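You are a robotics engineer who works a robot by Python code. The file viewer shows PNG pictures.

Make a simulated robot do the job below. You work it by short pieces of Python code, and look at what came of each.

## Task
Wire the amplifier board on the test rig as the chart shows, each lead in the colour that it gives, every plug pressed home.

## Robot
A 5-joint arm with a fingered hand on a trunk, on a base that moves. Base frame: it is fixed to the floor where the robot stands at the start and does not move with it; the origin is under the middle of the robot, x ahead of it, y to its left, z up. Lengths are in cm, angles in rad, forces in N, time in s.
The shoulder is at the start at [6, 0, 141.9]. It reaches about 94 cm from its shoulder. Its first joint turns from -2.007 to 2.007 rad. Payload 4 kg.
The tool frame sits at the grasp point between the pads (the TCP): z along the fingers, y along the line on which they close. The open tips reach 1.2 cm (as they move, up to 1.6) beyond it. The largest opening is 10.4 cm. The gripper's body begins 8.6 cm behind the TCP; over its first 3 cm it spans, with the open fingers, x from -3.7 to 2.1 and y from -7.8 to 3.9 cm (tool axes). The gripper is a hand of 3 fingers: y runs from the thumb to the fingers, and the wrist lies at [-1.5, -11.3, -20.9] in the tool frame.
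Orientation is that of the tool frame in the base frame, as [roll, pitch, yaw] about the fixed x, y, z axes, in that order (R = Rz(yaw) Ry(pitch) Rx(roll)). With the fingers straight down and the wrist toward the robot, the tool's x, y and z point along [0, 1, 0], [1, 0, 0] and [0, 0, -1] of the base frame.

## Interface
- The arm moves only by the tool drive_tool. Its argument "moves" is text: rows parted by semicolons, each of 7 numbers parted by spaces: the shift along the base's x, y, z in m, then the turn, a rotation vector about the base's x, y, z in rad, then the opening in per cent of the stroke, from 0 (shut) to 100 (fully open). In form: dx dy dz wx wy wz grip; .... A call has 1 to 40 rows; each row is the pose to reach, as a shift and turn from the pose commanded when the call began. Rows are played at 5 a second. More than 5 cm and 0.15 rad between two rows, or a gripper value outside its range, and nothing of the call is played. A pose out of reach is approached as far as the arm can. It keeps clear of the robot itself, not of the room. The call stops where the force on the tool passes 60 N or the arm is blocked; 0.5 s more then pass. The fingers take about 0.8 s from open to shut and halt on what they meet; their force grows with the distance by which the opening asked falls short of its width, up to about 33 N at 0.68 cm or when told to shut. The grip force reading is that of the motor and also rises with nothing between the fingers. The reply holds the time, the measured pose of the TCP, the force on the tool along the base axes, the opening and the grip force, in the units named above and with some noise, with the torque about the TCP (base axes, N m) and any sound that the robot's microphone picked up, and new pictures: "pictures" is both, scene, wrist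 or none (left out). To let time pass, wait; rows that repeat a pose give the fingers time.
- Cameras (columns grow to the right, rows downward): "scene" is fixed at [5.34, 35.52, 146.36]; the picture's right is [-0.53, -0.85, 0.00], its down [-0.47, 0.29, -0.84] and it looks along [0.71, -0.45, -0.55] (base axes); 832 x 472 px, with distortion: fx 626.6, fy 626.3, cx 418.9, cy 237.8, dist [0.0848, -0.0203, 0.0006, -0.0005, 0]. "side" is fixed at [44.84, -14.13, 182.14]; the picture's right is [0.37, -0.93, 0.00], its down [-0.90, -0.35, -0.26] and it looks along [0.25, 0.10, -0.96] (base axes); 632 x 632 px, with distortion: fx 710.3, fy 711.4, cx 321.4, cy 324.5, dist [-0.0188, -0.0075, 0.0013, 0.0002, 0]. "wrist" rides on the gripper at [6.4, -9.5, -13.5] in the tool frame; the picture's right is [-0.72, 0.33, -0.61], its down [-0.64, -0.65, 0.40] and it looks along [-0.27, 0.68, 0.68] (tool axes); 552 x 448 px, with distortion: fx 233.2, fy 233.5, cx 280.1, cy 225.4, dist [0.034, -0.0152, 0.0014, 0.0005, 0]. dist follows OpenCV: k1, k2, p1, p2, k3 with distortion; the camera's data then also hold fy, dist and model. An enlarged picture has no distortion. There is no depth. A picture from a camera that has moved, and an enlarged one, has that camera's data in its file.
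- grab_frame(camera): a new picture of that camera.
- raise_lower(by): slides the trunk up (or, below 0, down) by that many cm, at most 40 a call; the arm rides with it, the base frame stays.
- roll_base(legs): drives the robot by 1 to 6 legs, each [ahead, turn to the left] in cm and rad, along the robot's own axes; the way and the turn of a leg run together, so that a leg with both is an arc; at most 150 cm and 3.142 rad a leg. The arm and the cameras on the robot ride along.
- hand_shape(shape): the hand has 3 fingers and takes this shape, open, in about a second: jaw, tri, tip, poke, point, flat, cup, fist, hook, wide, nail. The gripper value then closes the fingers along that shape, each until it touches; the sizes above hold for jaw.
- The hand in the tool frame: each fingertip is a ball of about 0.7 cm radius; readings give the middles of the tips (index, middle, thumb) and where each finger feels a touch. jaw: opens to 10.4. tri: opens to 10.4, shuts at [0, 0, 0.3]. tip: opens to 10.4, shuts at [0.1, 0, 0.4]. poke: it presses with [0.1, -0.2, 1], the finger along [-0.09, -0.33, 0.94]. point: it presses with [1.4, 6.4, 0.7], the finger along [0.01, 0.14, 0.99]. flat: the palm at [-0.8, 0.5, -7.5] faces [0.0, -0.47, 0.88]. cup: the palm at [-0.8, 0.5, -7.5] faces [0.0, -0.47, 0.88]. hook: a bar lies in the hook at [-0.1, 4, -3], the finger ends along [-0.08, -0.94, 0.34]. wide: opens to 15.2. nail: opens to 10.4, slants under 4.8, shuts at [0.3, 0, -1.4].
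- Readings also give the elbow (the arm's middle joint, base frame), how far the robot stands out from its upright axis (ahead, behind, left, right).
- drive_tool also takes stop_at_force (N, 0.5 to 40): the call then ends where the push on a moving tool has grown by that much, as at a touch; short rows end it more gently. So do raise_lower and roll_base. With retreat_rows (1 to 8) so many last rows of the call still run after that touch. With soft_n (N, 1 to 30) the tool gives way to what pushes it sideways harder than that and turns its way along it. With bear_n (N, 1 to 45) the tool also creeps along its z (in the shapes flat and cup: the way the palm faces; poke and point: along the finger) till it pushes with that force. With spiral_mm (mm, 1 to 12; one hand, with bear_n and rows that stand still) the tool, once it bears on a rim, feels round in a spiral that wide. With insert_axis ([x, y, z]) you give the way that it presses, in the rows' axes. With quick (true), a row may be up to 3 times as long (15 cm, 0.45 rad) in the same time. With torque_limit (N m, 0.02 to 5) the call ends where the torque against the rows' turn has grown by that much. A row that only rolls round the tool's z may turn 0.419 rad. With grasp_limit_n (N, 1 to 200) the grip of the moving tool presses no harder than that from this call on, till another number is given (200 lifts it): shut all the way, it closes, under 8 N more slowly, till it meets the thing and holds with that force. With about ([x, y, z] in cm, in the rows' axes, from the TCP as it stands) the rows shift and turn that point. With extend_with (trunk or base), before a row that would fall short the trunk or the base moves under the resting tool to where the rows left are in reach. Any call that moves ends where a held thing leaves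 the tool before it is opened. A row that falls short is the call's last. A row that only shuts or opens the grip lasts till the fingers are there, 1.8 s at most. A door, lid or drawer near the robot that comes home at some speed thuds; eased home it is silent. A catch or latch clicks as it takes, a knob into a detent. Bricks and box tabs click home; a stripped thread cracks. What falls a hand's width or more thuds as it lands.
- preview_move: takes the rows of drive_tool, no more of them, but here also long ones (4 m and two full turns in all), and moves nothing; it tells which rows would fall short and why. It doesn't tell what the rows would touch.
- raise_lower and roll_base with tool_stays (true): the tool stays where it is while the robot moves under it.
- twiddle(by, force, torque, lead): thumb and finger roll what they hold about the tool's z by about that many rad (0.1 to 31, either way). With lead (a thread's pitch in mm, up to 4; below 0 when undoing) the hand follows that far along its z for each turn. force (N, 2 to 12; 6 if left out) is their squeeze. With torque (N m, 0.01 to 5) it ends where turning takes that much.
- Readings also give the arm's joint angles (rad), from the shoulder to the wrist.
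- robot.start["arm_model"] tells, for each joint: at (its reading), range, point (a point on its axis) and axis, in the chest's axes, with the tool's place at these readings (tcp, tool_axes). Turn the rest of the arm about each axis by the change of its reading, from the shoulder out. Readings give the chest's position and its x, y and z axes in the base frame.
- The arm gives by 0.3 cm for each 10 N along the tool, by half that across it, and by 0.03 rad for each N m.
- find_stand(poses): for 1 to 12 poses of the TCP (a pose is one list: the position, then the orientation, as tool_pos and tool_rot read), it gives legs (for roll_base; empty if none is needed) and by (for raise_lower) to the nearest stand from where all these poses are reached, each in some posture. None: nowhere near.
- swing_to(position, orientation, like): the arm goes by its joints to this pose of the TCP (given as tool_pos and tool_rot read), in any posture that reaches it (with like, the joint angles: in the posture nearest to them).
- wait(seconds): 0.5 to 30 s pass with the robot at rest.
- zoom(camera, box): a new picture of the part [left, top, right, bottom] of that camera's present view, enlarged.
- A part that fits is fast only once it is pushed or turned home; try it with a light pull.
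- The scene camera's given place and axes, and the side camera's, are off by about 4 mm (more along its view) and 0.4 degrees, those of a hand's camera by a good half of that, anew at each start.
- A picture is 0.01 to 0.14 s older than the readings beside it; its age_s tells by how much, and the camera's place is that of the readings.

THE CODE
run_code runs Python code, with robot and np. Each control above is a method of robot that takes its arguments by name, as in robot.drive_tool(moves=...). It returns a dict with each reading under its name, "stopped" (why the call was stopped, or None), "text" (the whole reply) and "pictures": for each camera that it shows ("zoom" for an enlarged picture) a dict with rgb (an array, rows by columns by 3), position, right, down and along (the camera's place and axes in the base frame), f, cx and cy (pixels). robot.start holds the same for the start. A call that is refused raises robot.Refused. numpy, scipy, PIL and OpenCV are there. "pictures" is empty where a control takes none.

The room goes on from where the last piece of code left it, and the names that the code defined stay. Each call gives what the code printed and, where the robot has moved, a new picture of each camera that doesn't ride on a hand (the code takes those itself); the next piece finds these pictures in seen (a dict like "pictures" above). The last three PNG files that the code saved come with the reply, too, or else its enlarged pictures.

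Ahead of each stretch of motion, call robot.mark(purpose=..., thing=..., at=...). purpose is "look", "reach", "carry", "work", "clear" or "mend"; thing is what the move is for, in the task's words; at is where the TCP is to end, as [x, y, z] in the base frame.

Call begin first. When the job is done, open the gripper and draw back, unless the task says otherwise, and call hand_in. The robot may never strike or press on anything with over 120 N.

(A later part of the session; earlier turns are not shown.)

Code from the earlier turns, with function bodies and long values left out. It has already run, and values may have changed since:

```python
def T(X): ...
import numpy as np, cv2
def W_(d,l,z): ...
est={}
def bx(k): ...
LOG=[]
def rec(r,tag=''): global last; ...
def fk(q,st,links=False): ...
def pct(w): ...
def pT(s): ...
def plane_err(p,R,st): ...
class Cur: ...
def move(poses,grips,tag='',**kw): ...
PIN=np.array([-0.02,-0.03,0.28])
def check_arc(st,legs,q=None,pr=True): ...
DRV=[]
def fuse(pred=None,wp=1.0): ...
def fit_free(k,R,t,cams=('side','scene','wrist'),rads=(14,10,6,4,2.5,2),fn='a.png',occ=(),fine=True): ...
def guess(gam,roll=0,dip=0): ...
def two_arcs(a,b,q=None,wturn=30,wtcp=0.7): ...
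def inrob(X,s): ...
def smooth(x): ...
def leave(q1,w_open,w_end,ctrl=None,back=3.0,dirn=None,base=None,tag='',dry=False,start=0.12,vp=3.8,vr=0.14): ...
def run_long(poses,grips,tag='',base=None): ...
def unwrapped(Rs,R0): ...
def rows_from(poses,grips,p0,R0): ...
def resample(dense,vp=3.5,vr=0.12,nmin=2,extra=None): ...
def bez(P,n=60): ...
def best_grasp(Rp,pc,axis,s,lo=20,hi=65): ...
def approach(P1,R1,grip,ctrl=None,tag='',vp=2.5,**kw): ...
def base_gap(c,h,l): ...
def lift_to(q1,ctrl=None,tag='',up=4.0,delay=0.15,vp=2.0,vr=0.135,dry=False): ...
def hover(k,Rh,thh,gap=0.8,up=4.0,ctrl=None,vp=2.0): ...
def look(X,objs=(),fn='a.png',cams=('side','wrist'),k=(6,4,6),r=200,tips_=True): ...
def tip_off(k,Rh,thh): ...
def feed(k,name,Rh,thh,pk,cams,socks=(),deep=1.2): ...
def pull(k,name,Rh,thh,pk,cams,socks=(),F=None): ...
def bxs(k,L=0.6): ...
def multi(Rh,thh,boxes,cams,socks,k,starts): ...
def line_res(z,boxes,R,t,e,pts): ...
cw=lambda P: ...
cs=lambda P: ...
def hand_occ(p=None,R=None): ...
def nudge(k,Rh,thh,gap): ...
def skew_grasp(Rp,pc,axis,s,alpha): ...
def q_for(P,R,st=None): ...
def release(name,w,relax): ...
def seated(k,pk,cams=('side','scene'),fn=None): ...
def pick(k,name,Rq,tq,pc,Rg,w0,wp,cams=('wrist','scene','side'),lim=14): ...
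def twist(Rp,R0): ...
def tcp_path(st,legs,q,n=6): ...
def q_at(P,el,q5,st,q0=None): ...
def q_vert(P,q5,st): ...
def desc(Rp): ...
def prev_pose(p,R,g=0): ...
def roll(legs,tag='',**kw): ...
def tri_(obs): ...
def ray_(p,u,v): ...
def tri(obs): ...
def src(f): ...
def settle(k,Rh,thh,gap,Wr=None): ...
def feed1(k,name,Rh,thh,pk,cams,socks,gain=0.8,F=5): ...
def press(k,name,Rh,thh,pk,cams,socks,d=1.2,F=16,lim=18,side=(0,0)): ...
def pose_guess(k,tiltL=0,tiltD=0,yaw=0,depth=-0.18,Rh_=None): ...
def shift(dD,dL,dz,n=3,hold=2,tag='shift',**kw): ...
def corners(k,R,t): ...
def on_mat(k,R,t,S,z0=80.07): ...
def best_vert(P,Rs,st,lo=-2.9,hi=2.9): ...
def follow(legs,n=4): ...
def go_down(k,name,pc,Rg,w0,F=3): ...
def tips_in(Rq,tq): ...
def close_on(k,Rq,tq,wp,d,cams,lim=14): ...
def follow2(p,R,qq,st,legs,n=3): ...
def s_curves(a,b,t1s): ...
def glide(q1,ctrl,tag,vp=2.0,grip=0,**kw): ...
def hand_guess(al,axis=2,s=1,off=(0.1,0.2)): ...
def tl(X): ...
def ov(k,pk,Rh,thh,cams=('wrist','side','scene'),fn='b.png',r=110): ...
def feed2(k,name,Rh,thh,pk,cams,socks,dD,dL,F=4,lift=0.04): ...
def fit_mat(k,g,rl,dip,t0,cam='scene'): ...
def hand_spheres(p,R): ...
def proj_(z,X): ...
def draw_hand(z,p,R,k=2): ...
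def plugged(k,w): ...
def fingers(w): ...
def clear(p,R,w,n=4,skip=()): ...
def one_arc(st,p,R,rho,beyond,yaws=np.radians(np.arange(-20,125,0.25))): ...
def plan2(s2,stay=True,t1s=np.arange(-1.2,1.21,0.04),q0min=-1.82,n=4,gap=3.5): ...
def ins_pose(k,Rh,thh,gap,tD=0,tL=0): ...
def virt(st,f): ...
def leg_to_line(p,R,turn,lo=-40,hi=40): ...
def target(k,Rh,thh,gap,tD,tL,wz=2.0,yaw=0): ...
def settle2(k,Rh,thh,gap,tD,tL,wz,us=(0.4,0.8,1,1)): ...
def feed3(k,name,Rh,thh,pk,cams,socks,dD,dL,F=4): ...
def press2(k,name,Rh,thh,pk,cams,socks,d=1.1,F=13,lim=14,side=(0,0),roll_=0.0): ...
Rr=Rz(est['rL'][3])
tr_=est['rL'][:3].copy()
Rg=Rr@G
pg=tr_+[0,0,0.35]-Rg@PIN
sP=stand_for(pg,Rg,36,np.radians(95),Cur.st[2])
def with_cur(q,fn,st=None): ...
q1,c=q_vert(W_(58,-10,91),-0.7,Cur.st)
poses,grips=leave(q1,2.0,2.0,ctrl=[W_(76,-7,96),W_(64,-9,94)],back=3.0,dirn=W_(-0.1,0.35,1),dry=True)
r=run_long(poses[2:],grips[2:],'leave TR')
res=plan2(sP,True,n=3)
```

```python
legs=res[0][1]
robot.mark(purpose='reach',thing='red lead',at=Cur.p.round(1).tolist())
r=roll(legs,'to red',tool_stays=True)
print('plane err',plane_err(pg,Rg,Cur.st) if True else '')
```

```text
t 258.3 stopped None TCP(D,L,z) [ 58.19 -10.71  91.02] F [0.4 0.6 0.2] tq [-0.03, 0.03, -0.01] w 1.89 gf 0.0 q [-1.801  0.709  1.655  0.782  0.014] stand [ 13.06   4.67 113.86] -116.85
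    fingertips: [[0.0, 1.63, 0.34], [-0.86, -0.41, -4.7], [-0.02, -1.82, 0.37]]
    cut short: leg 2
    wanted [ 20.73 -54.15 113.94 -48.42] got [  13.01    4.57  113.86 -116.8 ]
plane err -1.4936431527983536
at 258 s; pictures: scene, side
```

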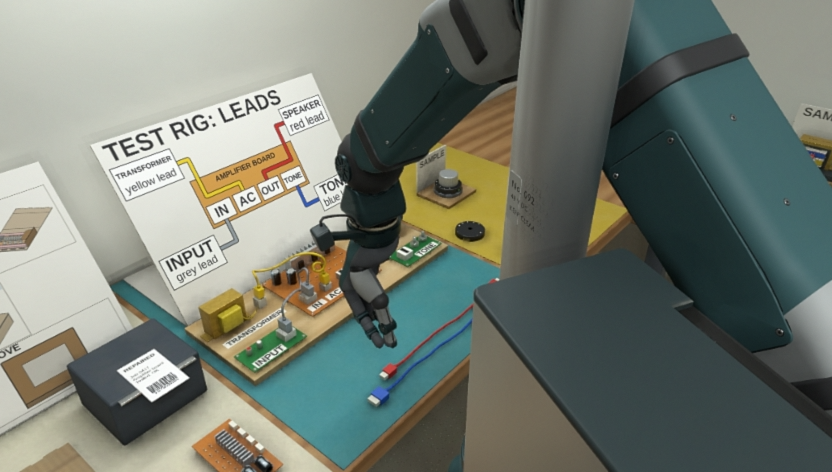

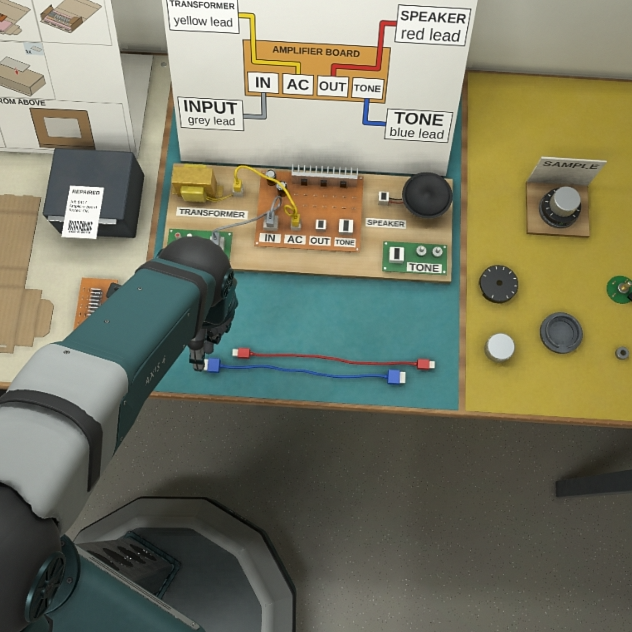

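```python
print(r['text'])
F=follow2(Cur.p,Cur.R,Cur.q,Cur.st,[legs[1]],8); print(F.round(2))
```

```text
t: 258.3
tool_pos: [58.69, 7.53, 91.02]
tool_rot: [-2.491, 0.0, 1.628]
force: [0.2, 0.7, 0.2]
torque: [-0.03, 0.03, -0.01]
width: 1.89
gripper_force: 0.0
shape: tip
fingertips: [[0.0, 1.63, 0.34], [-0.86, -0.41, -4.7], [-0.02, -1.82, 0.37]]
joint angles: [-1.801, 0.709, 0.0, 1.655, 0.0, 0.782, 0.014]
elbow: [34.72, 4.09, 137.35]
trunk travel left (down, up): [-65.3, 33.7]
robot x, y, heading: [10.82, 8.45, -1.73]
stands out: [28.6, 28.6, 56.4, 32.6]
chest position: [10.94, 8.33, 113.94]
chest axes: [[-0.1588, -0.9873, 0.0001], [0.9873, -0.1588, -0.0002], [0.0002, 0.0001, 1.0]]
cut short: leg 2
[[-1.8   0.73  1.61  0.8   0.16  0.  ]
 [-1.8   0.75  1.57  0.82  0.31  0.  ]
 [-1.8   0.78  1.53  0.84  0.46  0.  ]
 [-1.79  0.8   1.49  0.86  0.6   0.  ]
 [-1.78  0.82  1.45  0.88  0.74  0.  ]
 [-1.77  0.84  1.41  0.9   0.88  0.  ]
 [-1.76  0.86  1.37  0.91  1.02  0.  ]
 [-1.75  0.87  1.34  0.93  1.16  0.  ]]
at 258 s; pictures: none, as the robot has not moved
```

```python
for rho in (34,36,38,40,42):
    e,s2,yaw,leg=one_arc(Cur.st,pg,Rg,rho,False)
    q=q_for(pg,Rg,s2)
    print(rho,round(e,3),pT(s2),round(np.degrees(yaw),1),np.round(leg,3),q.round(2))
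    check_arc(Cur.st,[leg],Cur.q)
```

```text
34 0.029 [ 21.9  -52.89 113.86 -45.66] 92.2 [62.055  1.242] [-1.61  1.03  2.14 -1.09  1.14]
   end [ 21.87 -52.89 113.86 -45.66] clearance leg, mast-table, mast-table2 [11.6 23.  19.6] [[56.0, -11.0], [55.0, -11.0], [53.0, -12.0], [52.0, -14.0], [51.0, -15.0]]
36 0.042 [ 20.72 -54.16 113.86 -48.16] 94.8 [62.935  1.198] [-1.65  1.03  2.08 -1.04  1.14]
   end [ 20.76 -54.16 113.86 -48.16] clearance leg, mast-table, mast-table2 [11.3 23.  18.9] [[56.0, -11.0], [55.0, -13.0], [53.0, -14.0], [52.0, -16.0], [51.0, -18.0]]
38 0.059 [ 19.54 -55.44 113.86 -50.66] 97.2 [63.859  1.154] [-1.69  1.04  2.02 -0.99  1.14]
   end [ 19.6  -55.44 113.86 -50.66] clearance leg, mast-table, mast-table2 [11.2 23.  18.2] [[56.0, -12.0], [54.0, -14.0], [53.0, -16.0], [52.0, -18.0], [52.0, -20.0]]
40 0.019 [ 18.37 -56.74 113.86 -53.16] 99.8 [64.824  1.111] [-1.74  1.05  1.95 -0.93  1.14]
   end [ 18.39 -56.73 113.86 -53.16] clearance leg, mast-table, mast-table2 [11.  23.  17.5] [[56.0, -13.0], [54.0, -15.0], [53.0, -17.0], [52.0, -20.0], [52.0, -23.0]]
42 0.079 [ 17.21 -58.04 113.86 -55.66] 102.2 [65.829  1.067] [-1.78  1.07  1.88 -0.88  1.14]
   end [ 17.13 -58.04 113.86 -55.66] clearance leg, mast-table, mast-table2 [10.9 23.  16.7] [[56.0, -13.0], [54.0, -16.0], [53.0, -19.0], [52.0, -23.0], [52.0, -26.0]]
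at 258 s; pictures: none, as the robot has not moved
```

```python
e,s2,yaw,leg=one_arc(Cur.st,pg,Rg,36,False)
robot.mark(purpose='reach',thing='red lead',at=fk(Cur.q,s2)[0].round(1).tolist())
r=roll([leg],'to red 2')
print('plane err',plane_err(pg,Rg,Cur.st))
print(est.keys())
print(T(tr_), Rr.round(2))
```

```text
t 262.4 stopped None TCP(D,L,z) [ 51.45 -18.75  91.09] F [ 0.1 -0.3  0.1] tq [0.0, 0.0, -0.01] w 1.89 gf 0.1 q [-1.801  0.709  1.655  0.782  0.012] stand [ 21.09 -55.51 113.93] -47.58
    fingertips: [[0.0, 1.63, 0.34], [-0.86, -0.41, -4.7], [-0.02, -1.82, 0.37]]
    cut short: leg 1
    wanted [ 20.76 -54.16 113.86 -48.16] got [ 21.1  -55.54 113.91 -47.54]
plane err 0.03351294311519015
dict_keys(['IN', 'AC', 'OUT', 'TONEa', 'INPUT', 'TONE', 'TR', 'SP', 'yL', 'yR', 'gL', 'gR', 'rL', 'rR', 'bL', 'bR'])
[ 60.795 -14.664  80.616] [[-0.3  -0.95  0.  ]
 [ 0.95 -0.3   0.  ]
 [ 0.    0.    1.  ]]
at 262 s; pictures: scene, side
```

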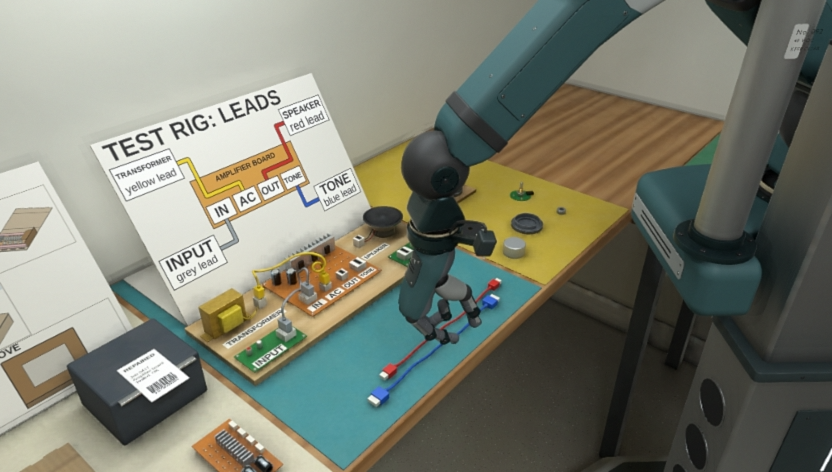

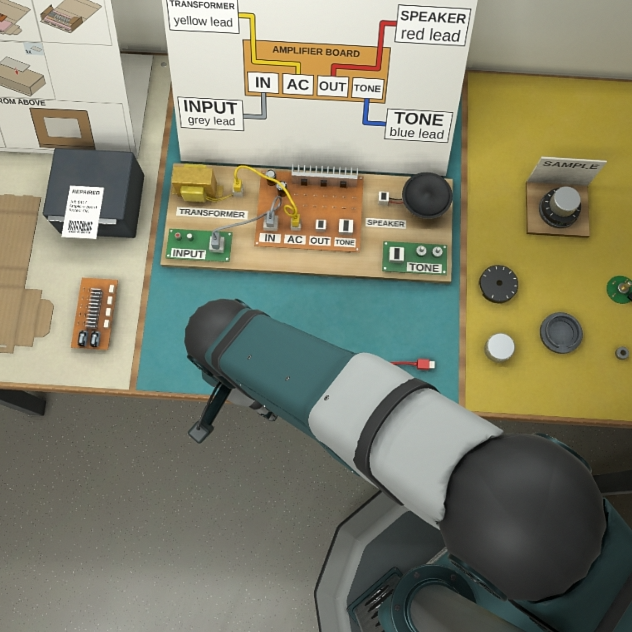

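```python
print(r['text']); print({k:v for k,v in r.items() if k not in ('text','pictures')}.keys()); print(r['stopped'])
for d in DRV[-8:]:
    print(pT(d[0]),np.round(d[1],2).tolist(),pT(d[2]),pT(d[3]))
print([ (l.get('cut short') if isinstance(l,dict) else [x.get('cut short') for x in l if isinstance(x,dict)]) for l in LOG[-6:]])
```

```text
t: 262.4
tool_pos: [54.72, -2.18, 91.09]
tool_rot: [-2.49, -0.001, 2.839]
force: [0.2, -0.2, 0.1]
torque: [0.0, 0.0, -0.01]
width: 1.89
gripper_force: 0.1
shape: tip
fingertips: [[0.0, 1.63, 0.34], [-0.86, -0.41, -4.7], [-0.02, -1.82, 0.37]]
joint angles: [-1.801, 0.709, 0.0, 1.655, 0.0, 0.782, 0.012]
elbow: [49.27, -25.76, 137.29]
trunk travel left (down, up): [-65.3, 33.7]
robot x, y, heading: [37.73, -46.98, -0.519]
stands out: [28.6, 28.6, 56.4, 32.6]
chest position: [37.13, -46.53, 113.85]
chest axes: [[0.8683, -0.4961, 0.0001], [0.4961, 0.8683, -0.0002], [0.0, 0.0003, 1.0]]
cut short: leg 1
dict_keys(['stopped', 't', 'tool_pos', 'tool_rot', 'force', 'torque', 'width', 'gripper_force', 'shape', 'fingertips', 'joint angles', 'elbow', 'trunk travel left (down, up)', 'robot x, y, heading', 'stands out', 'chest position', 'chest axes', 'cut short'])
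None
[ 35.47 -52.48 120.23 -53.72] [[-85.91, -1.04]] [  26.01   29.1   120.23 -113.05] [  26.5    27.84  120.23 -113.5 ]
[  26.46   28.05  120.17 -113.53] [[41.5, 0.93]] [ 28.64 -11.91 120.17 -60.2 ] [ 28.36 -12.81 120.17 -60.77]
[ 28.35 -12.69 131.98 -60.93] [[5.5, -0.66], [34.41, 0.86]] [ 38.5  -50.08 131.98 -49.25] [ 38.38 -50.46 132.09 -49.91]
[ 38.32 -50.43 132.09 -50.01] [[-24.85, -0.54]] [ 28.09 -28.12 132.09 -80.73] [ 28.25 -28.43 131.97 -81.  ]
[ 28.24 -28.45 120.21 -80.98] [[-60.65, -0.12]] [ 22.34  31.87 120.21 -87.85] [ 22.6   32.22 120.25 -88.21]
[ 22.63  32.18 120.28 -88.25] [[-15.43, 0.02]] [ 22.01  47.6  120.28 -87.1 ] [ 22.03  47.69 120.17 -87.09]
[ 21.97  47.68 113.94 -87.03] [[43.76, -0.52], [63.7, 1.19]] [ 20.73 -54.15 113.94 -48.42] [  13.01    4.57  113.86 -116.8 ]
[  13.01    4.57  113.86 -116.8 ] [[62.94, 1.2]] [ 20.76 -54.16 113.86 -48.16] [ 21.1  -55.54 113.91 -47.54]
[[None], [None], [None], [None], ['leg 2'], ['leg 1']]
at 262 s; pictures: none, as the robot has not moved
```

```python
for f in ['best_grasp','skew_grasp','hand_guess','fit_mat','tips_in','look','measure','ov']:
    print('==',f); src(globals()[f])
```

```text
all1 R, t None rads BLIST0 False call8 UNPACK_SEQUENCE2 =>R, t on_mat + NULL k, R t, S 80.03 call5 =>t JUMP_BACKWARD47 END_FOR POP_TOP T + NULL R None None BSLICE2 0 BTUPLE2 [] call1 =>a print + NULL T + NULL t call1 round + NULL|self 2 call1 'bearing %.1f dip %.1f' np degrees + NULL|self np arctan2 + NULL|self a 1 [] a 0 [] call2 call1 np degrees + NULL|self np arcsin + NULL|self a 2 [] call1 call1 UNARY_NEGATIVE BTUPLE2 % T + NULL R None None BSLICE2 1 BTUPLE2 [] call1 round + NULL|self 2 call1 T + NULL R None None BSLICE2 2 BTUPLE2 [] call1 round + NULL|self 2 call1 call4 POP_TOP R, t draw_model + NULL z bx + NULL k call1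 R, t BTUPLE3 BLIST1 t 75 4 call5 BTUPLE3 RETURN_VALUE
== tips_in
tips_in 
 np array + NULL|self last 'fingertips' [] float call2 0 2 BLIST2 [] =>ft, ft GET_ITER f SWAP2 BLIST0 SWAP2 GET_ITER FOR_ITER69 =>f, Rq T Cur p Cur R f @ + tq - @ round + NULL|self 2 call1 LIST_APPEND2 JUMP_BACKWARD71 END_FOR POP_TOP SWAP2 =>f RETURN_VALUE SWAP2 POP_TOP SWAP2 =>f RERAISE0
== look
look 
 BLIST0 =>ims BMAP0 =>zs cams GET_ITER FOR_ITER178 =>c zoom_on + NULL grab + NULL c call1 X, k 0 [] k 1 [] k 2 [] ('side', 'wrist', 'scene BCONST_KEY_MAP3 c [] call3 =>z z POP_JUMP_IF_NOT_NONE2 JUMP_BACKWARD45 c 'wrist' bool(==) POP_JUMP_IF_FALSE41 set_wrist + NULL z Cur p Cur R call3 POP_TOP z, zs c => dict + NULL z call1 =>z2 brighten + NULL z 'rgb' [] call1 z2 'rgb' => ims append + NULL|self draw_model + NULL z2, objs X, r r 110 bool(>) POP_JUMP_IF_FALSE2 2 JUMP_FORWARD1 4 tips_ TO_BOOL POP_JUMP_IF_FALSE10 tipsn + NULL call0 JUMP_FORWARD1 () call6 call1 POP_TOP JUMP_BACKWARD180 END_FOR POP_TOP fn TO_BOOL POP_JUMP_IF_FALSE39 sheet + NULL ims len + NULL ims call1 3 bool(<) POP_JUMP_IF_FALSE11 len + NULL ims call1 JUMP_FORWARD1 2 fn call3 POP_TOP zs RETURN_VALUE
== measure
measure 
 MAKE_CELL0 MAKE_CELL1 MAKE_CELL7 MAKE_CELL27 MAKE_CELL28 MAKE_CELL29 MAKE_CELL30 MAKE_CELL31 MAKE_CELL32 MAKE_CELL33 MAKE_CELL34 MAKE_CELL35 MAKE_CELL36 MAKE_CELL37 MAKE_CELL38 MAKE_CELL39 MAKE_CELL40 MAKE_CELL41 MAKE_CELL42 Cur p copy + NULL|self call0 Cur R copy + NULL|self call0 SWAP2 =>p0 =>R0 p0 R0 SWAP2 =>p =>R Rh thh SWAP2 =>Rh0 =>th0_ p R thh Rh None None BSLICE2 0 BTUPLE2 [] 0.4 * + @ + =>X set + NULL cams call1 socks TO_BOOL POP_JUMP_IF_FALSE3 'wrist' BSET1 JUMP_FORWARD9 set + NULL call0 | GET_ITER c SWAP2 BMAP0 SWAP2 GET_ITER FOR_ITER14 =>c, c grab + NULL c call1 MAP_ADD2 JUMP_BACKWARD16 END_FOR POP_TOP SWAP2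 =>c =>fr X fr BTUPLE2 <code object <genexpr> a MAKE_FUNCTION SET_FUNCTION_ATTRIBUTE8 cams GET_ITER call0 GET_ITER z SWAP2 BLIST0 SWAP2 GET_ITER FOR_ITER9 =>z, z POP_JUMP_IF_NOT_NONE2 JUMP_BACKWARD7 z LIST_APPEND2 JUMP_BACKWARD11 END_FOR POP_TOP SWAP2 =>z =>pics fr BTUPLE1 <code object <genexpr> a MAKE_FUNCTION SET_FUNCTION_ATTRIBUTE8 socks GET_ITER call0 GET_ITER k z SWAP3 BLIST0 SWAP2 GET_ITER FOR_ITER13 UNPACK_SEQUENCE2 =>k, z z POP_JUMP_IF_NOT_NONE2 JUMP_BACKWARD10 k, z BTUPLE2 LIST_APPEND2 JUMP_BACKWARD15 END_FOR POP_TOP SWAP3 =>z =>k =>sp (0, 2) GET_ITER i SWAP2 BLIST0 SWAP2 GET_ITER FOR_ITER34 =>i np array + NULL|self last 'fingertips' [] i [] call1 LIST_APPEND2 JUMP_BACKWARD36 END_FOR POP_TOP =>ft =>i ft 0 [] 0.52 * ft 1 [] 0.48 * + =>mid int + NULL np argmax + NULL|self abs + NULL Rh 1 [] call1 call1 call1 =>ax pics sp BTUPLE2 <code object setall at 0 MAKE_FUNCTION SET_FUNCTION_ATTRIBUTE8 =>setall setall p R call2 POP_TOP hand_occ + NULL p R call2 p R thh @ + 1.0 BTUPLE2 p R thh Rh None None BSLICE2 0 BTUPLE2 [] 1.25 * + @ + 0.55 BTUPLE2 BLIST2 + =>occ0 sp GET_ITER k z SWAP3 BLIST0 SWAP2 GET_ITER FOR_ITER76 UNPACK_SEQUENCE2 =>k, z k, target bool(==) POP_JUMP_IF_TRUE63 coarse + NULL z bx + NULL k call1 Rz + NULL est k [] 3 [] call1 est k [] None 3 BINARY_SLICE 14 occ0 call6 1 [] 5.3 bool(>) POP_JUMP_IF_TRUE2 JUMP_BACKWARD73 k, z BTUPLE2 LIST_APPEND2 JUMP_BACKWARD78 END_FOR POP_TOP SWAP3 =>z =>k =>sp rads GET_ITER EXTENDED_ARG1 FOR_ITER450 =>rad setall p R call2 POP_TOP hand_occ + NULL p R call2 list + NULL occ_more call1 + =>occ R Rh @ p R thh @ + =>tp =>Rp pics GET_ITER z SWAP2 BLIST0 SWAP2 GET_ITER FOR_ITER18 =>z find_edges + NULL z, boxes Rp tp rad occ call6 LIST_APPEND2 JUMP_BACKWARD20 END_FOR POP_TOP SWAP2 =>z =>ms ms GET_ITER m SWAP2 BLIST0 SWAP2 GET_ITER FOR_ITER25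 =>m len + NULL m 'spec' [] call1 8 bool(>) POP_JUMP_IF_TRUE2 JUMP_BACKWARD23 m LIST_APPEND2 JUMP_BACKWARD27 END_FOR POP_TOP SWAP2 =>m =>ms ms GET_ITER FOR_ITER25 =>m edge_pts + NULL boxes m 'spec' [] m 'oc' [] call3 m 'P' => JUMP_BACKWARD27 END_FOR POP_TOP sp GET_ITER k z SWAP3 BLIST0 SWAP2 GET_ITER FOR_ITER61 UNPACK_SEQUENCE2 =>k, z k find_edges + NULL z bx + NULL k call1 Rz + NULL est k [] 3 [] call1 est k [] None 3 BINARY_SLICE rad occ0 call6 BTUPLE2 LIST_APPEND2 JUMP_BACKWARD63 END_FOR POP_TOP SWAP3 =>z =>k =>ss ss GET_ITER k m SWAP3 BLIST0 SWAP2 GET_ITER FOR_ITER30 UNPACK_SEQUENCE2 =>k =>m len + NULL m 'spec' [] call1 15 bool(>) POP_JUMP_IF_TRUE2 JUMP_BACKWARD26 k m BTUPLE2 LIST_APPEND2 JUMP_BACKWARD32 END_FOR POP_TOP SWAP3 =>m =>k =>ss ss GET_ITER FOR_ITER82 UNPACK_SEQUENCE2 =>k =>m edge_pts + NULL bx + NULL k call1 m 'spec' [] m 'oc' [] call3 Rz + NULL est k [] 3 [] call1 T @ est k [] None 3 BINARY_SLICE + m 'W' => JUMP_BACKWARD84 END_FOR POP_TOP R Rh p thh BTUPLE4 <code object un at 0x7f9 MAKE_FUNCTION SET_FUNCTION_ATTRIBUTE8 =>un R0 Rh0 ax mid ms p0 setall soft ss th0_ un BTUPLE11 <code object f at 0x55cb MAKE_FUNCTION SET_FUNCTION_ATTRIBUTE8 =>f gn + NULL f np zeros + NULL|self 12 call1 13 max + NULL rad 3 / 0.7 call2 2 ('c', 'its') call_KW5 UNPACK_SEQUENCE3 =>x =>res =>C un x call1 UNPACK_SEQUENCE4 =>p =>R =>thh =>Rh EXTENDED_ARG1 JUMP_BACKWARD453 END_FOR POP_TOP setall p R call2 POP_TOP R Rh @ p R thh @ + =>tp =>Rp print + NULL '   fit n' ms GET_ITER m SWAP2 BLIST0 SWAP2 GET_ITER FOR_ITER25 =>m m 'p' [] 'cam' [] len + NULL m 'spec' [] call1 BTUPLE2 LIST_APPEND2 JUMP_BACKWARD27 END_FOR POP_TOP SWAP2 =>m ss GET_ITER k m SWAP3 BLIST0 SWAP2 GET_ITER FOR_ITER8 UNPACK_SEQUENCE2 =>k =>m k LIST_APPEND2 JUMP_BACKWARD10 END_FOR POP_TOP SWAP3 =>m =>k 'px' np median + NULL|self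 abs + NULL res None -13 BINARY_SLICE call1 call1 round + NULL|self 2 call1 'tool moved' T + NULL p p0 - call1 round + NULL|self 2 call1 'in hand' thh round + NULL|self 2 call1 'turned' np degrees + NULL|self rlog + NULL Rh Rh0 T @ call1 call1 round + NULL|self 1 call1 'pinch in plug' Rh T mid thh - @ round + NULL|self 2 call1 call13 POP_TOP Cur st None 3 BINARY_SLICE p p0 - += SWAP4 SWAP3 SWAP2 => p R SWAP2 Cur =>p Cur =>R pics Cur =>pics fn TO_BOOL POP_JUMP_IF_FALSE95 BLIST0 =>ims pics GET_ITER FOR_ITER65 =>z dict + NULL z call1 =>z2 brighten + NULL z 'rgb' [] call1 z2 'rgb' => ims append + NULL|self draw_model + NULL z2 boxes Rp tp BTUPLE3 BLIST1 X 130 2 call5 call1 POP_TOP JUMP_BACKWARD67 END_FOR POP_TOP sheet + NULL ims len + NULL ims call1 fn call3 POP_TOP target TO_BOOL POP_JUMP_IF_FALSE13 plug_report + NULL target Rh thh call3 POP_TOP Rh thh BTUPLE2 RETURN_VALUE SWAP2 POP_TOP SWAP2 =>c RERAISE0 SWAP2 POP_TOP SWAP2 =>z RERAISE0 SWAP2 POP_TOP SWAP3 =>z =>k RERAISE0 SWAP2 POP_TOP SWAP2 =>i RERAISE0 SWAP2 POP_TOP SWAP3 =>z =>k RERAISE0 SWAP2 POP_TOP SWAP2 =>z RERAISE0 SWAP2 POP_TOP SWAP2 =>m RERAISE0 SWAP2 POP_TOP SWAP3 =>z =>k RERAISE0 SWAP2 POP_TOP SWAP3 =>m =>k RERAISE0 SWAP2 POP_TOP SWAP2 =>m RERAISE0 SWAP2 POP_TOP SWAP3 =>m =>k RERAISE0
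== ov
ov 
 BLIST0 =>ims Cur R Rh @ =>Rp Cur p Cur R thh @ + =>tp est k [] None 3 BINARY_SLICE BLIST0 (0, 0, 0.4) LIST_EXTEND1 + =>c cams GET_ITER FOR_ITER177 =>cam zoom_on + NULL grab + NULL cam call1 c 6 call3 =>z z POP_JUMP_IF_NOT_NONE2 JUMP_BACKWARD30 cam 'wrist' bool(==) POP_JUMP_IF_FALSE41 set_wrist + NULL z Cur p Cur R call3 POP_TOP brighten + NULL z 'rgb' [] call1 z 'rgb' => ims append + NULL|self draw_model + NULL z bx + NULL pk call1 Rp, tp BTUPLE3 bx + NULL k call1 Rz + NULL est k [] 3 [] call1 est k [] None 3 BINARY_SLICE BTUPLE3 BLIST2 c, r 3 call5 call1 POP_TOP JUMP_BACKWARD179 END_FOR POP_TOP sheet + NULL ims len + NULL ims call1 fn call3 POP_TOP RETURN_CONST0
at 262 s; pictures: none, as the robot has not moved
```

```python
for f in ['best_grasp','skew_grasp','hand_guess']:
    print('==',f); src(globals()[f])
print(best_grasp(Rr,tr_,1,1))
print(skew_grasp(Rr,tr_,1,1,53))
print(T(tr_),T(pg+Rg@PIN))
```

```text
== best_grasp
best_grasp 
 MAKE_CELL0 MAKE_CELL1 MAKE_CELL2 MAKE_CELL3 MAKE_CELL9 Rp 2 3 axis - BTUPLE2 [] 0 bool(>) POP_JUMP_IF_FALSE2 1 JUMP_FORWARD1 -1 =>side Rp axis pc s side BTUPLE5 <code object <lambda> at MAKE_FUNCTION SET_FUNCTION_ATTRIBUTE8 =>f brentq + NULL f np radians + NULL|self lo call1 np radians + NULL|self hi call1 call3 =>al grasp_in_plug + NULL axis al s side call4 =>G print + NULL '   alpha' np degrees + NULL|self al call1 round + NULL|self 1 call1 call2 POP_TOP G Rp G @ BTUPLE2 RETURN_VALUE
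== skew_grasp
skew_grasp 
 MAKE_CELL1 MAKE_CELL8 Rp 2 3 axis - BTUPLE2 [] 0 bool(>) POP_JUMP_IF_FALSE2 1 JUMP_FORWARD1 -1 =>side grasp_in_plug + NULL axis np radians + NULL|self alpha call1 s, side call4 =>G, Rp G @ =>R brentq + NULL R pc BTUPLE2 <code object <lambda> at MAKE_FUNCTION SET_FUNCTION_ATTRIBUTE8 -0.4 0.4 call3 =>d print + NULL '   skew' np degrees + NULL|self d call1 round + NULL|self 1 call1 call2 POP_TOP Rz + NULL d call1 R @ RETURN_VALUE
== hand_guess
hand_guess 
 np radians + NULL|self al call1 =>a np array + NULL|self s np cos + NULL|self a call1 * 0 np sin + NULL|self a call1 BLIST3 call1 =>x np array + NULL|self s np sin + NULL|self a call1 * 0 np cos + NULL|self a call1 UNARY_NEGATIVE BLIST3 call1 =>up axis 2 bool(==) POP_JUMP_IF_FALSE43 np stack + NULL|self x, up np cross + NULL|self x, up call2 BLIST3 1 call2 JUMP_FORWARD43 np stack + NULL|self x np cross + NULL|self up, x call2 up BLIST3 1 call2 =>R np array + NULL|self last 'fingertips' [] float call2 0 2 BLIST2 [] mean + NULL|self 0 call1 =>c R, c off 0 [] x * - off 1 [] up * - BTUPLE2 RETURN_VALUE
   alpha 56.5
(array([[ 0.552,  0.   ,  0.834],
       [ 0.   , -1.   ,  0.   ],
       [ 0.834,  0.   , -0.552]]), array([[-0.168,  0.953, -0.253],
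       [ 0.526,  0.303,  0.794],
       [ 0.834,  0.   , -0.552]]))
   skew 1.2
[[-0.195  0.946 -0.259]
 [ 0.569  0.324  0.756]
 [ 0.799  0.    -0.602]]
[ 60.795 -14.664  80.616] [ 60.795 -14.664  80.966]
at 262 s; pictures: none, as the robot has not moved
```

```python
Rg=skew_grasp(Rr,tr_,1,1,53)
pc=tr_+W_(0.15,-0.1,0.35)
P1=pc+W_(0,-0.3,2.0)
robot.mark(purpose='reach',thing='red lead',at=(P1-Rg@PIN).round(1).tolist())
r=approach(P1,Rg,pct(1.85),ctrl=[W_(57,-17.5,89),P1+W_(0,-0.6,2.5)],tag='to rL',vp=2.5)
fuse()
Rq,tq=fit_free('rL',Rr,tr_,cams=('scene','wrist','side'))[:2]
print(T(tq),tips_in(Rq,tq))
```

```text
skew 1.2
t 266.2 stopped None TCP(D,L,z) [ 60.89 -15.32  83.16] F [-0.1 -0.6 -0.5] tq [-0.02, 0.03, -0.01] w 1.73 gf 0.0 q [-1.658  0.983  2.087 -0.998  1.14 ] stand [ 21.03 -55.62 113.96] -47.51
    fingertips: [[0.04, 1.57, 0.43], [-0.86, -0.41, -4.7], [0.04, -1.73, 0.3]]
    joints allow a turn about the tool's z of: [0.0, 0.0]
    off aim [-0.04 -0.03 -0.01] [-0.04 -0.04  0.1 ]
   fit: n [191, 139] median px 0.17 sd [0.   0.   0.01] [0.3 0.5 0.2]
   fit: n [191, 0, 139] median px 0.17 sd [0.   0.   0.01] [0.3 0.5 0.2]
   rL [ 60.79 -14.66  80.63] nose bearing 89.6, dip 0.8 width axis [-1.    0.01 -0.  ] thickness axis [-0.    0.01  1.  ]
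[ 60.791 -14.659  80.628] [array([-0.28, -1.7 ,  2.27]), array([-0.46,  1.6 ,  2.35])]
at 266 s; pictures: scene, side, a.png
```

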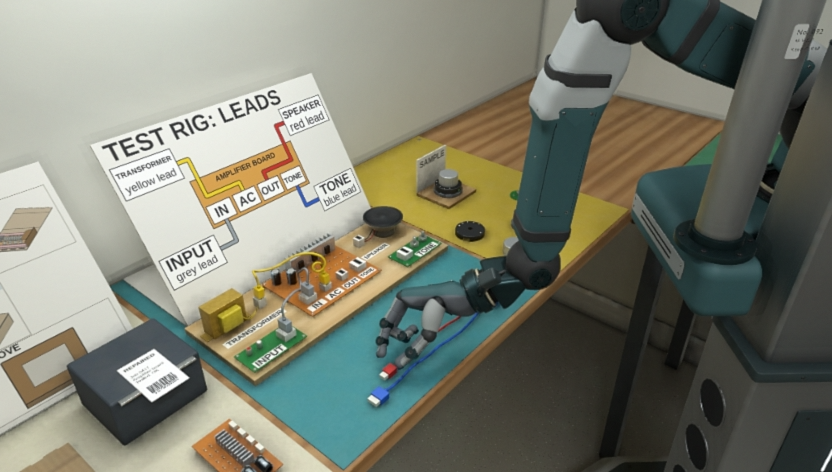

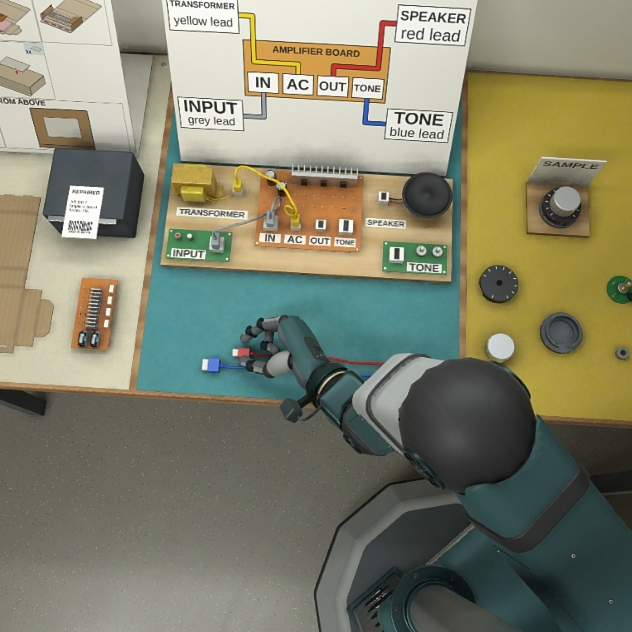

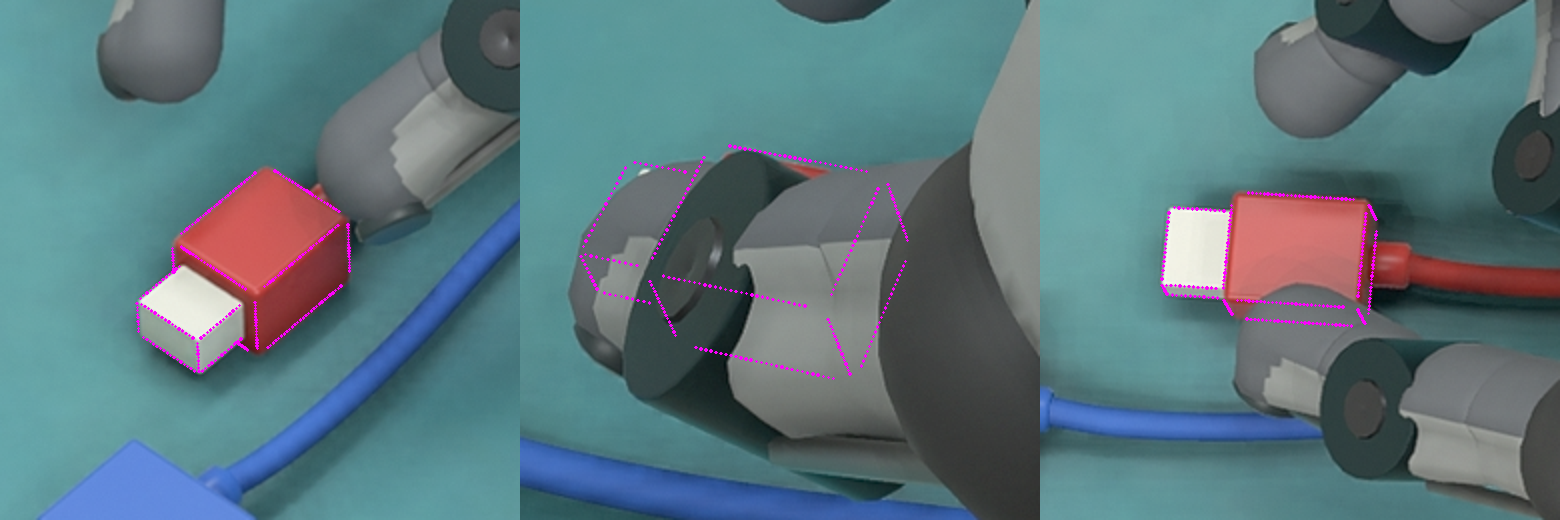

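```python
zs=look(tq+np.array([0,0,1.2]),[(bx('rL'),Rq,tq)],'a.png',cams=('side','scene','wrist'),k=(6,4,6),r=200)
```

```text
at 266 s; pictures: a.png
```

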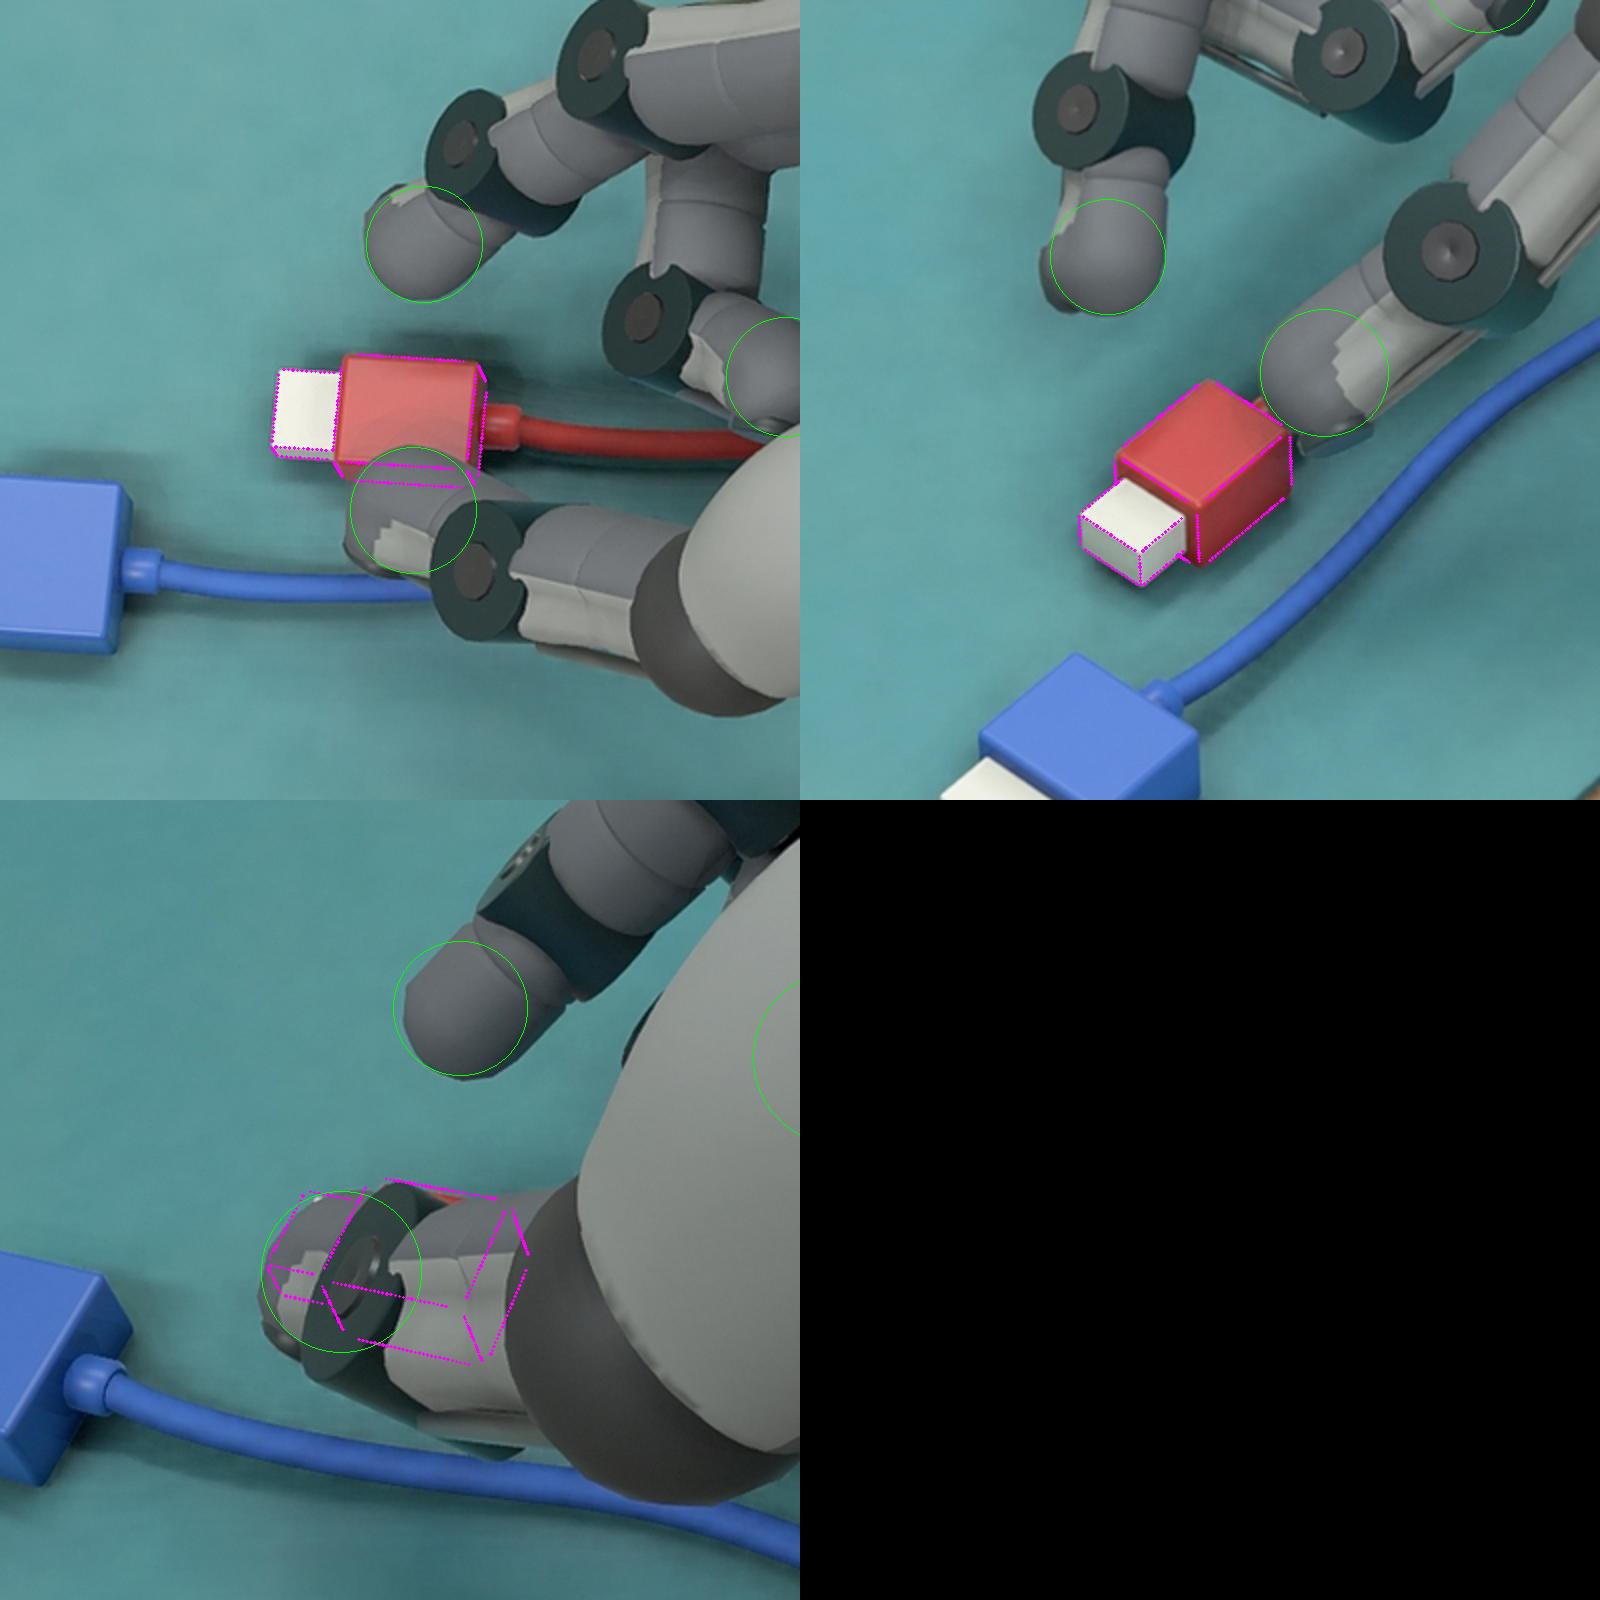

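```python
import cv2
z=zs['side']
print({k:(v if not hasattr(v,'shape') or v.size<10 else v.shape) for k,v in z.items()})
def backp(z,u,v,h):
    d=np.array(z['along'])+np.array(z['right'])*(u-z['cx'])/z['f']+np.array(z['down'])*(v-z['cy'])/z['f']
    o=np.array(z['position']); return o+d*(h-o[2])/d[2]
rgb=z['rgb'].astype(int)
blue=(rgb[...,2]>rgb[...,1]+35)&(rgb[...,2]>rgb[...,0]+50)
for u in range(100,400,20):
    v=np.where(blue[:,u])[0]
    if len(v): print(u,len(v),T(backp(z,u,v.mean(),80.23)).round(2), 'w',round(len(v)*104/z['f'],2))
z=zs['scene']; rgb=z['rgb'].astype(int)
blue=(rgb[...,2]>rgb[...,1]+30)&(rgb[...,2]>rgb[...,0]+45)
for u in range(400,720,25):
    v=np.where(blue[:,u])[0]
    if len(v): print(u,len(v),T(backp(z,u,v.mean(),80.23)).round(2))
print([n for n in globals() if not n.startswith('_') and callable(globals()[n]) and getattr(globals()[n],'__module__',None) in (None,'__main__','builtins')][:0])
```

```text
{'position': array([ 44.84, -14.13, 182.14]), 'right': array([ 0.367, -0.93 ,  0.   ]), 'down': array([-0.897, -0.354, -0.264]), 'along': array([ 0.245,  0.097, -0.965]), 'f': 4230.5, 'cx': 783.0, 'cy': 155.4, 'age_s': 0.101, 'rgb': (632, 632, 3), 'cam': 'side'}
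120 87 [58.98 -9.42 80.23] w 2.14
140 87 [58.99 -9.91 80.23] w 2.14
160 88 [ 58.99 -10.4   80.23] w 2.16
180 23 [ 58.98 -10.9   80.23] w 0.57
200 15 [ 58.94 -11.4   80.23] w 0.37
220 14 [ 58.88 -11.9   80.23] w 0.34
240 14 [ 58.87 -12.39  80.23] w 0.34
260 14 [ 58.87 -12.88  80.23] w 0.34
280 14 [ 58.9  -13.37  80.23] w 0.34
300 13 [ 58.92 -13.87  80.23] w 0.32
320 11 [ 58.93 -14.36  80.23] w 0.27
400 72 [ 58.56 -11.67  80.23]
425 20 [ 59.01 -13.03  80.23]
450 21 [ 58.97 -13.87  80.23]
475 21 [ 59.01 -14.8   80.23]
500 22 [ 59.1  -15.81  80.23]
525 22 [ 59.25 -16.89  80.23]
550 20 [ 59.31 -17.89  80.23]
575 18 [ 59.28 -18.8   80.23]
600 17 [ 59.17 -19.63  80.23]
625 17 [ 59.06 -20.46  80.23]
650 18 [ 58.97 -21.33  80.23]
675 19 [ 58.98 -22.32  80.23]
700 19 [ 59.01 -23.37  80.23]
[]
at 266 s; pictures: none, as the robot has not moved
```

```python
def thumb_path(pts,R=None):
    R=Cur.R if R is None else R
    ft=np.array(last['fingertips'],float)[2]
    return [(W_(*p)-R@ft,R) for p in pts]
print(T(Cur.p+Cur.R@np.array(last['fingertips'][2])))
poses=thumb_path([(59.4,-15.7,82.75),(59.7,-16.3,82.3),(59.88,-16.6,81.8),(59.9,-16.62,81.4),(59.9,-16.62,81.15),(59.9,-16.62,80.95),(59.9,-16.62,80.9)])
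robot.mark(purpose='reach',thing='red lead',at=(pc-Rg@PIN).round(1).tolist())
r=move(poses,pct(1.85),'down behind rL',stop_at_force=2)
fuse()
print(tips_in(Rq,tq))
zs=look(tq+W_(-0.5,-1,0.2),[(bx('rL'),Rq,tq)],'a.png',cams=('side','scene','wrist'),k=(6,4,6),r=200)
```

```text
[ 59.185 -15.08   82.98 ]
t 268.3 stopped None TCP(D,L,z) [ 61.35 -16.67  81.14] F [-0.7 -0.7  1.3] tq [-0.01, 0.0, 0.05] w 1.72 gf 0.1 q [-1.635  1.038  2.077 -1.042  1.129] stand [ 21.06 -55.6  113.93] -47.46
    fingertips: [[0.04, 1.57, 0.43], [-0.86, -0.41, -4.7], [0.05, -1.54, 0.3]]
    touch: [-, -, [-0.55, -1.72, 1.08]]
    joints allow a turn about the tool's z of: [0.0, 0.0]
    off aim [-0.16  0.12  0.09] [-0.46 -0.38 -1.08]
[array([-1.69, -2.27,  0.28]), array([-1.81,  0.84,  0.34])]
at 268 s; pictures: scene, side, a.png
```

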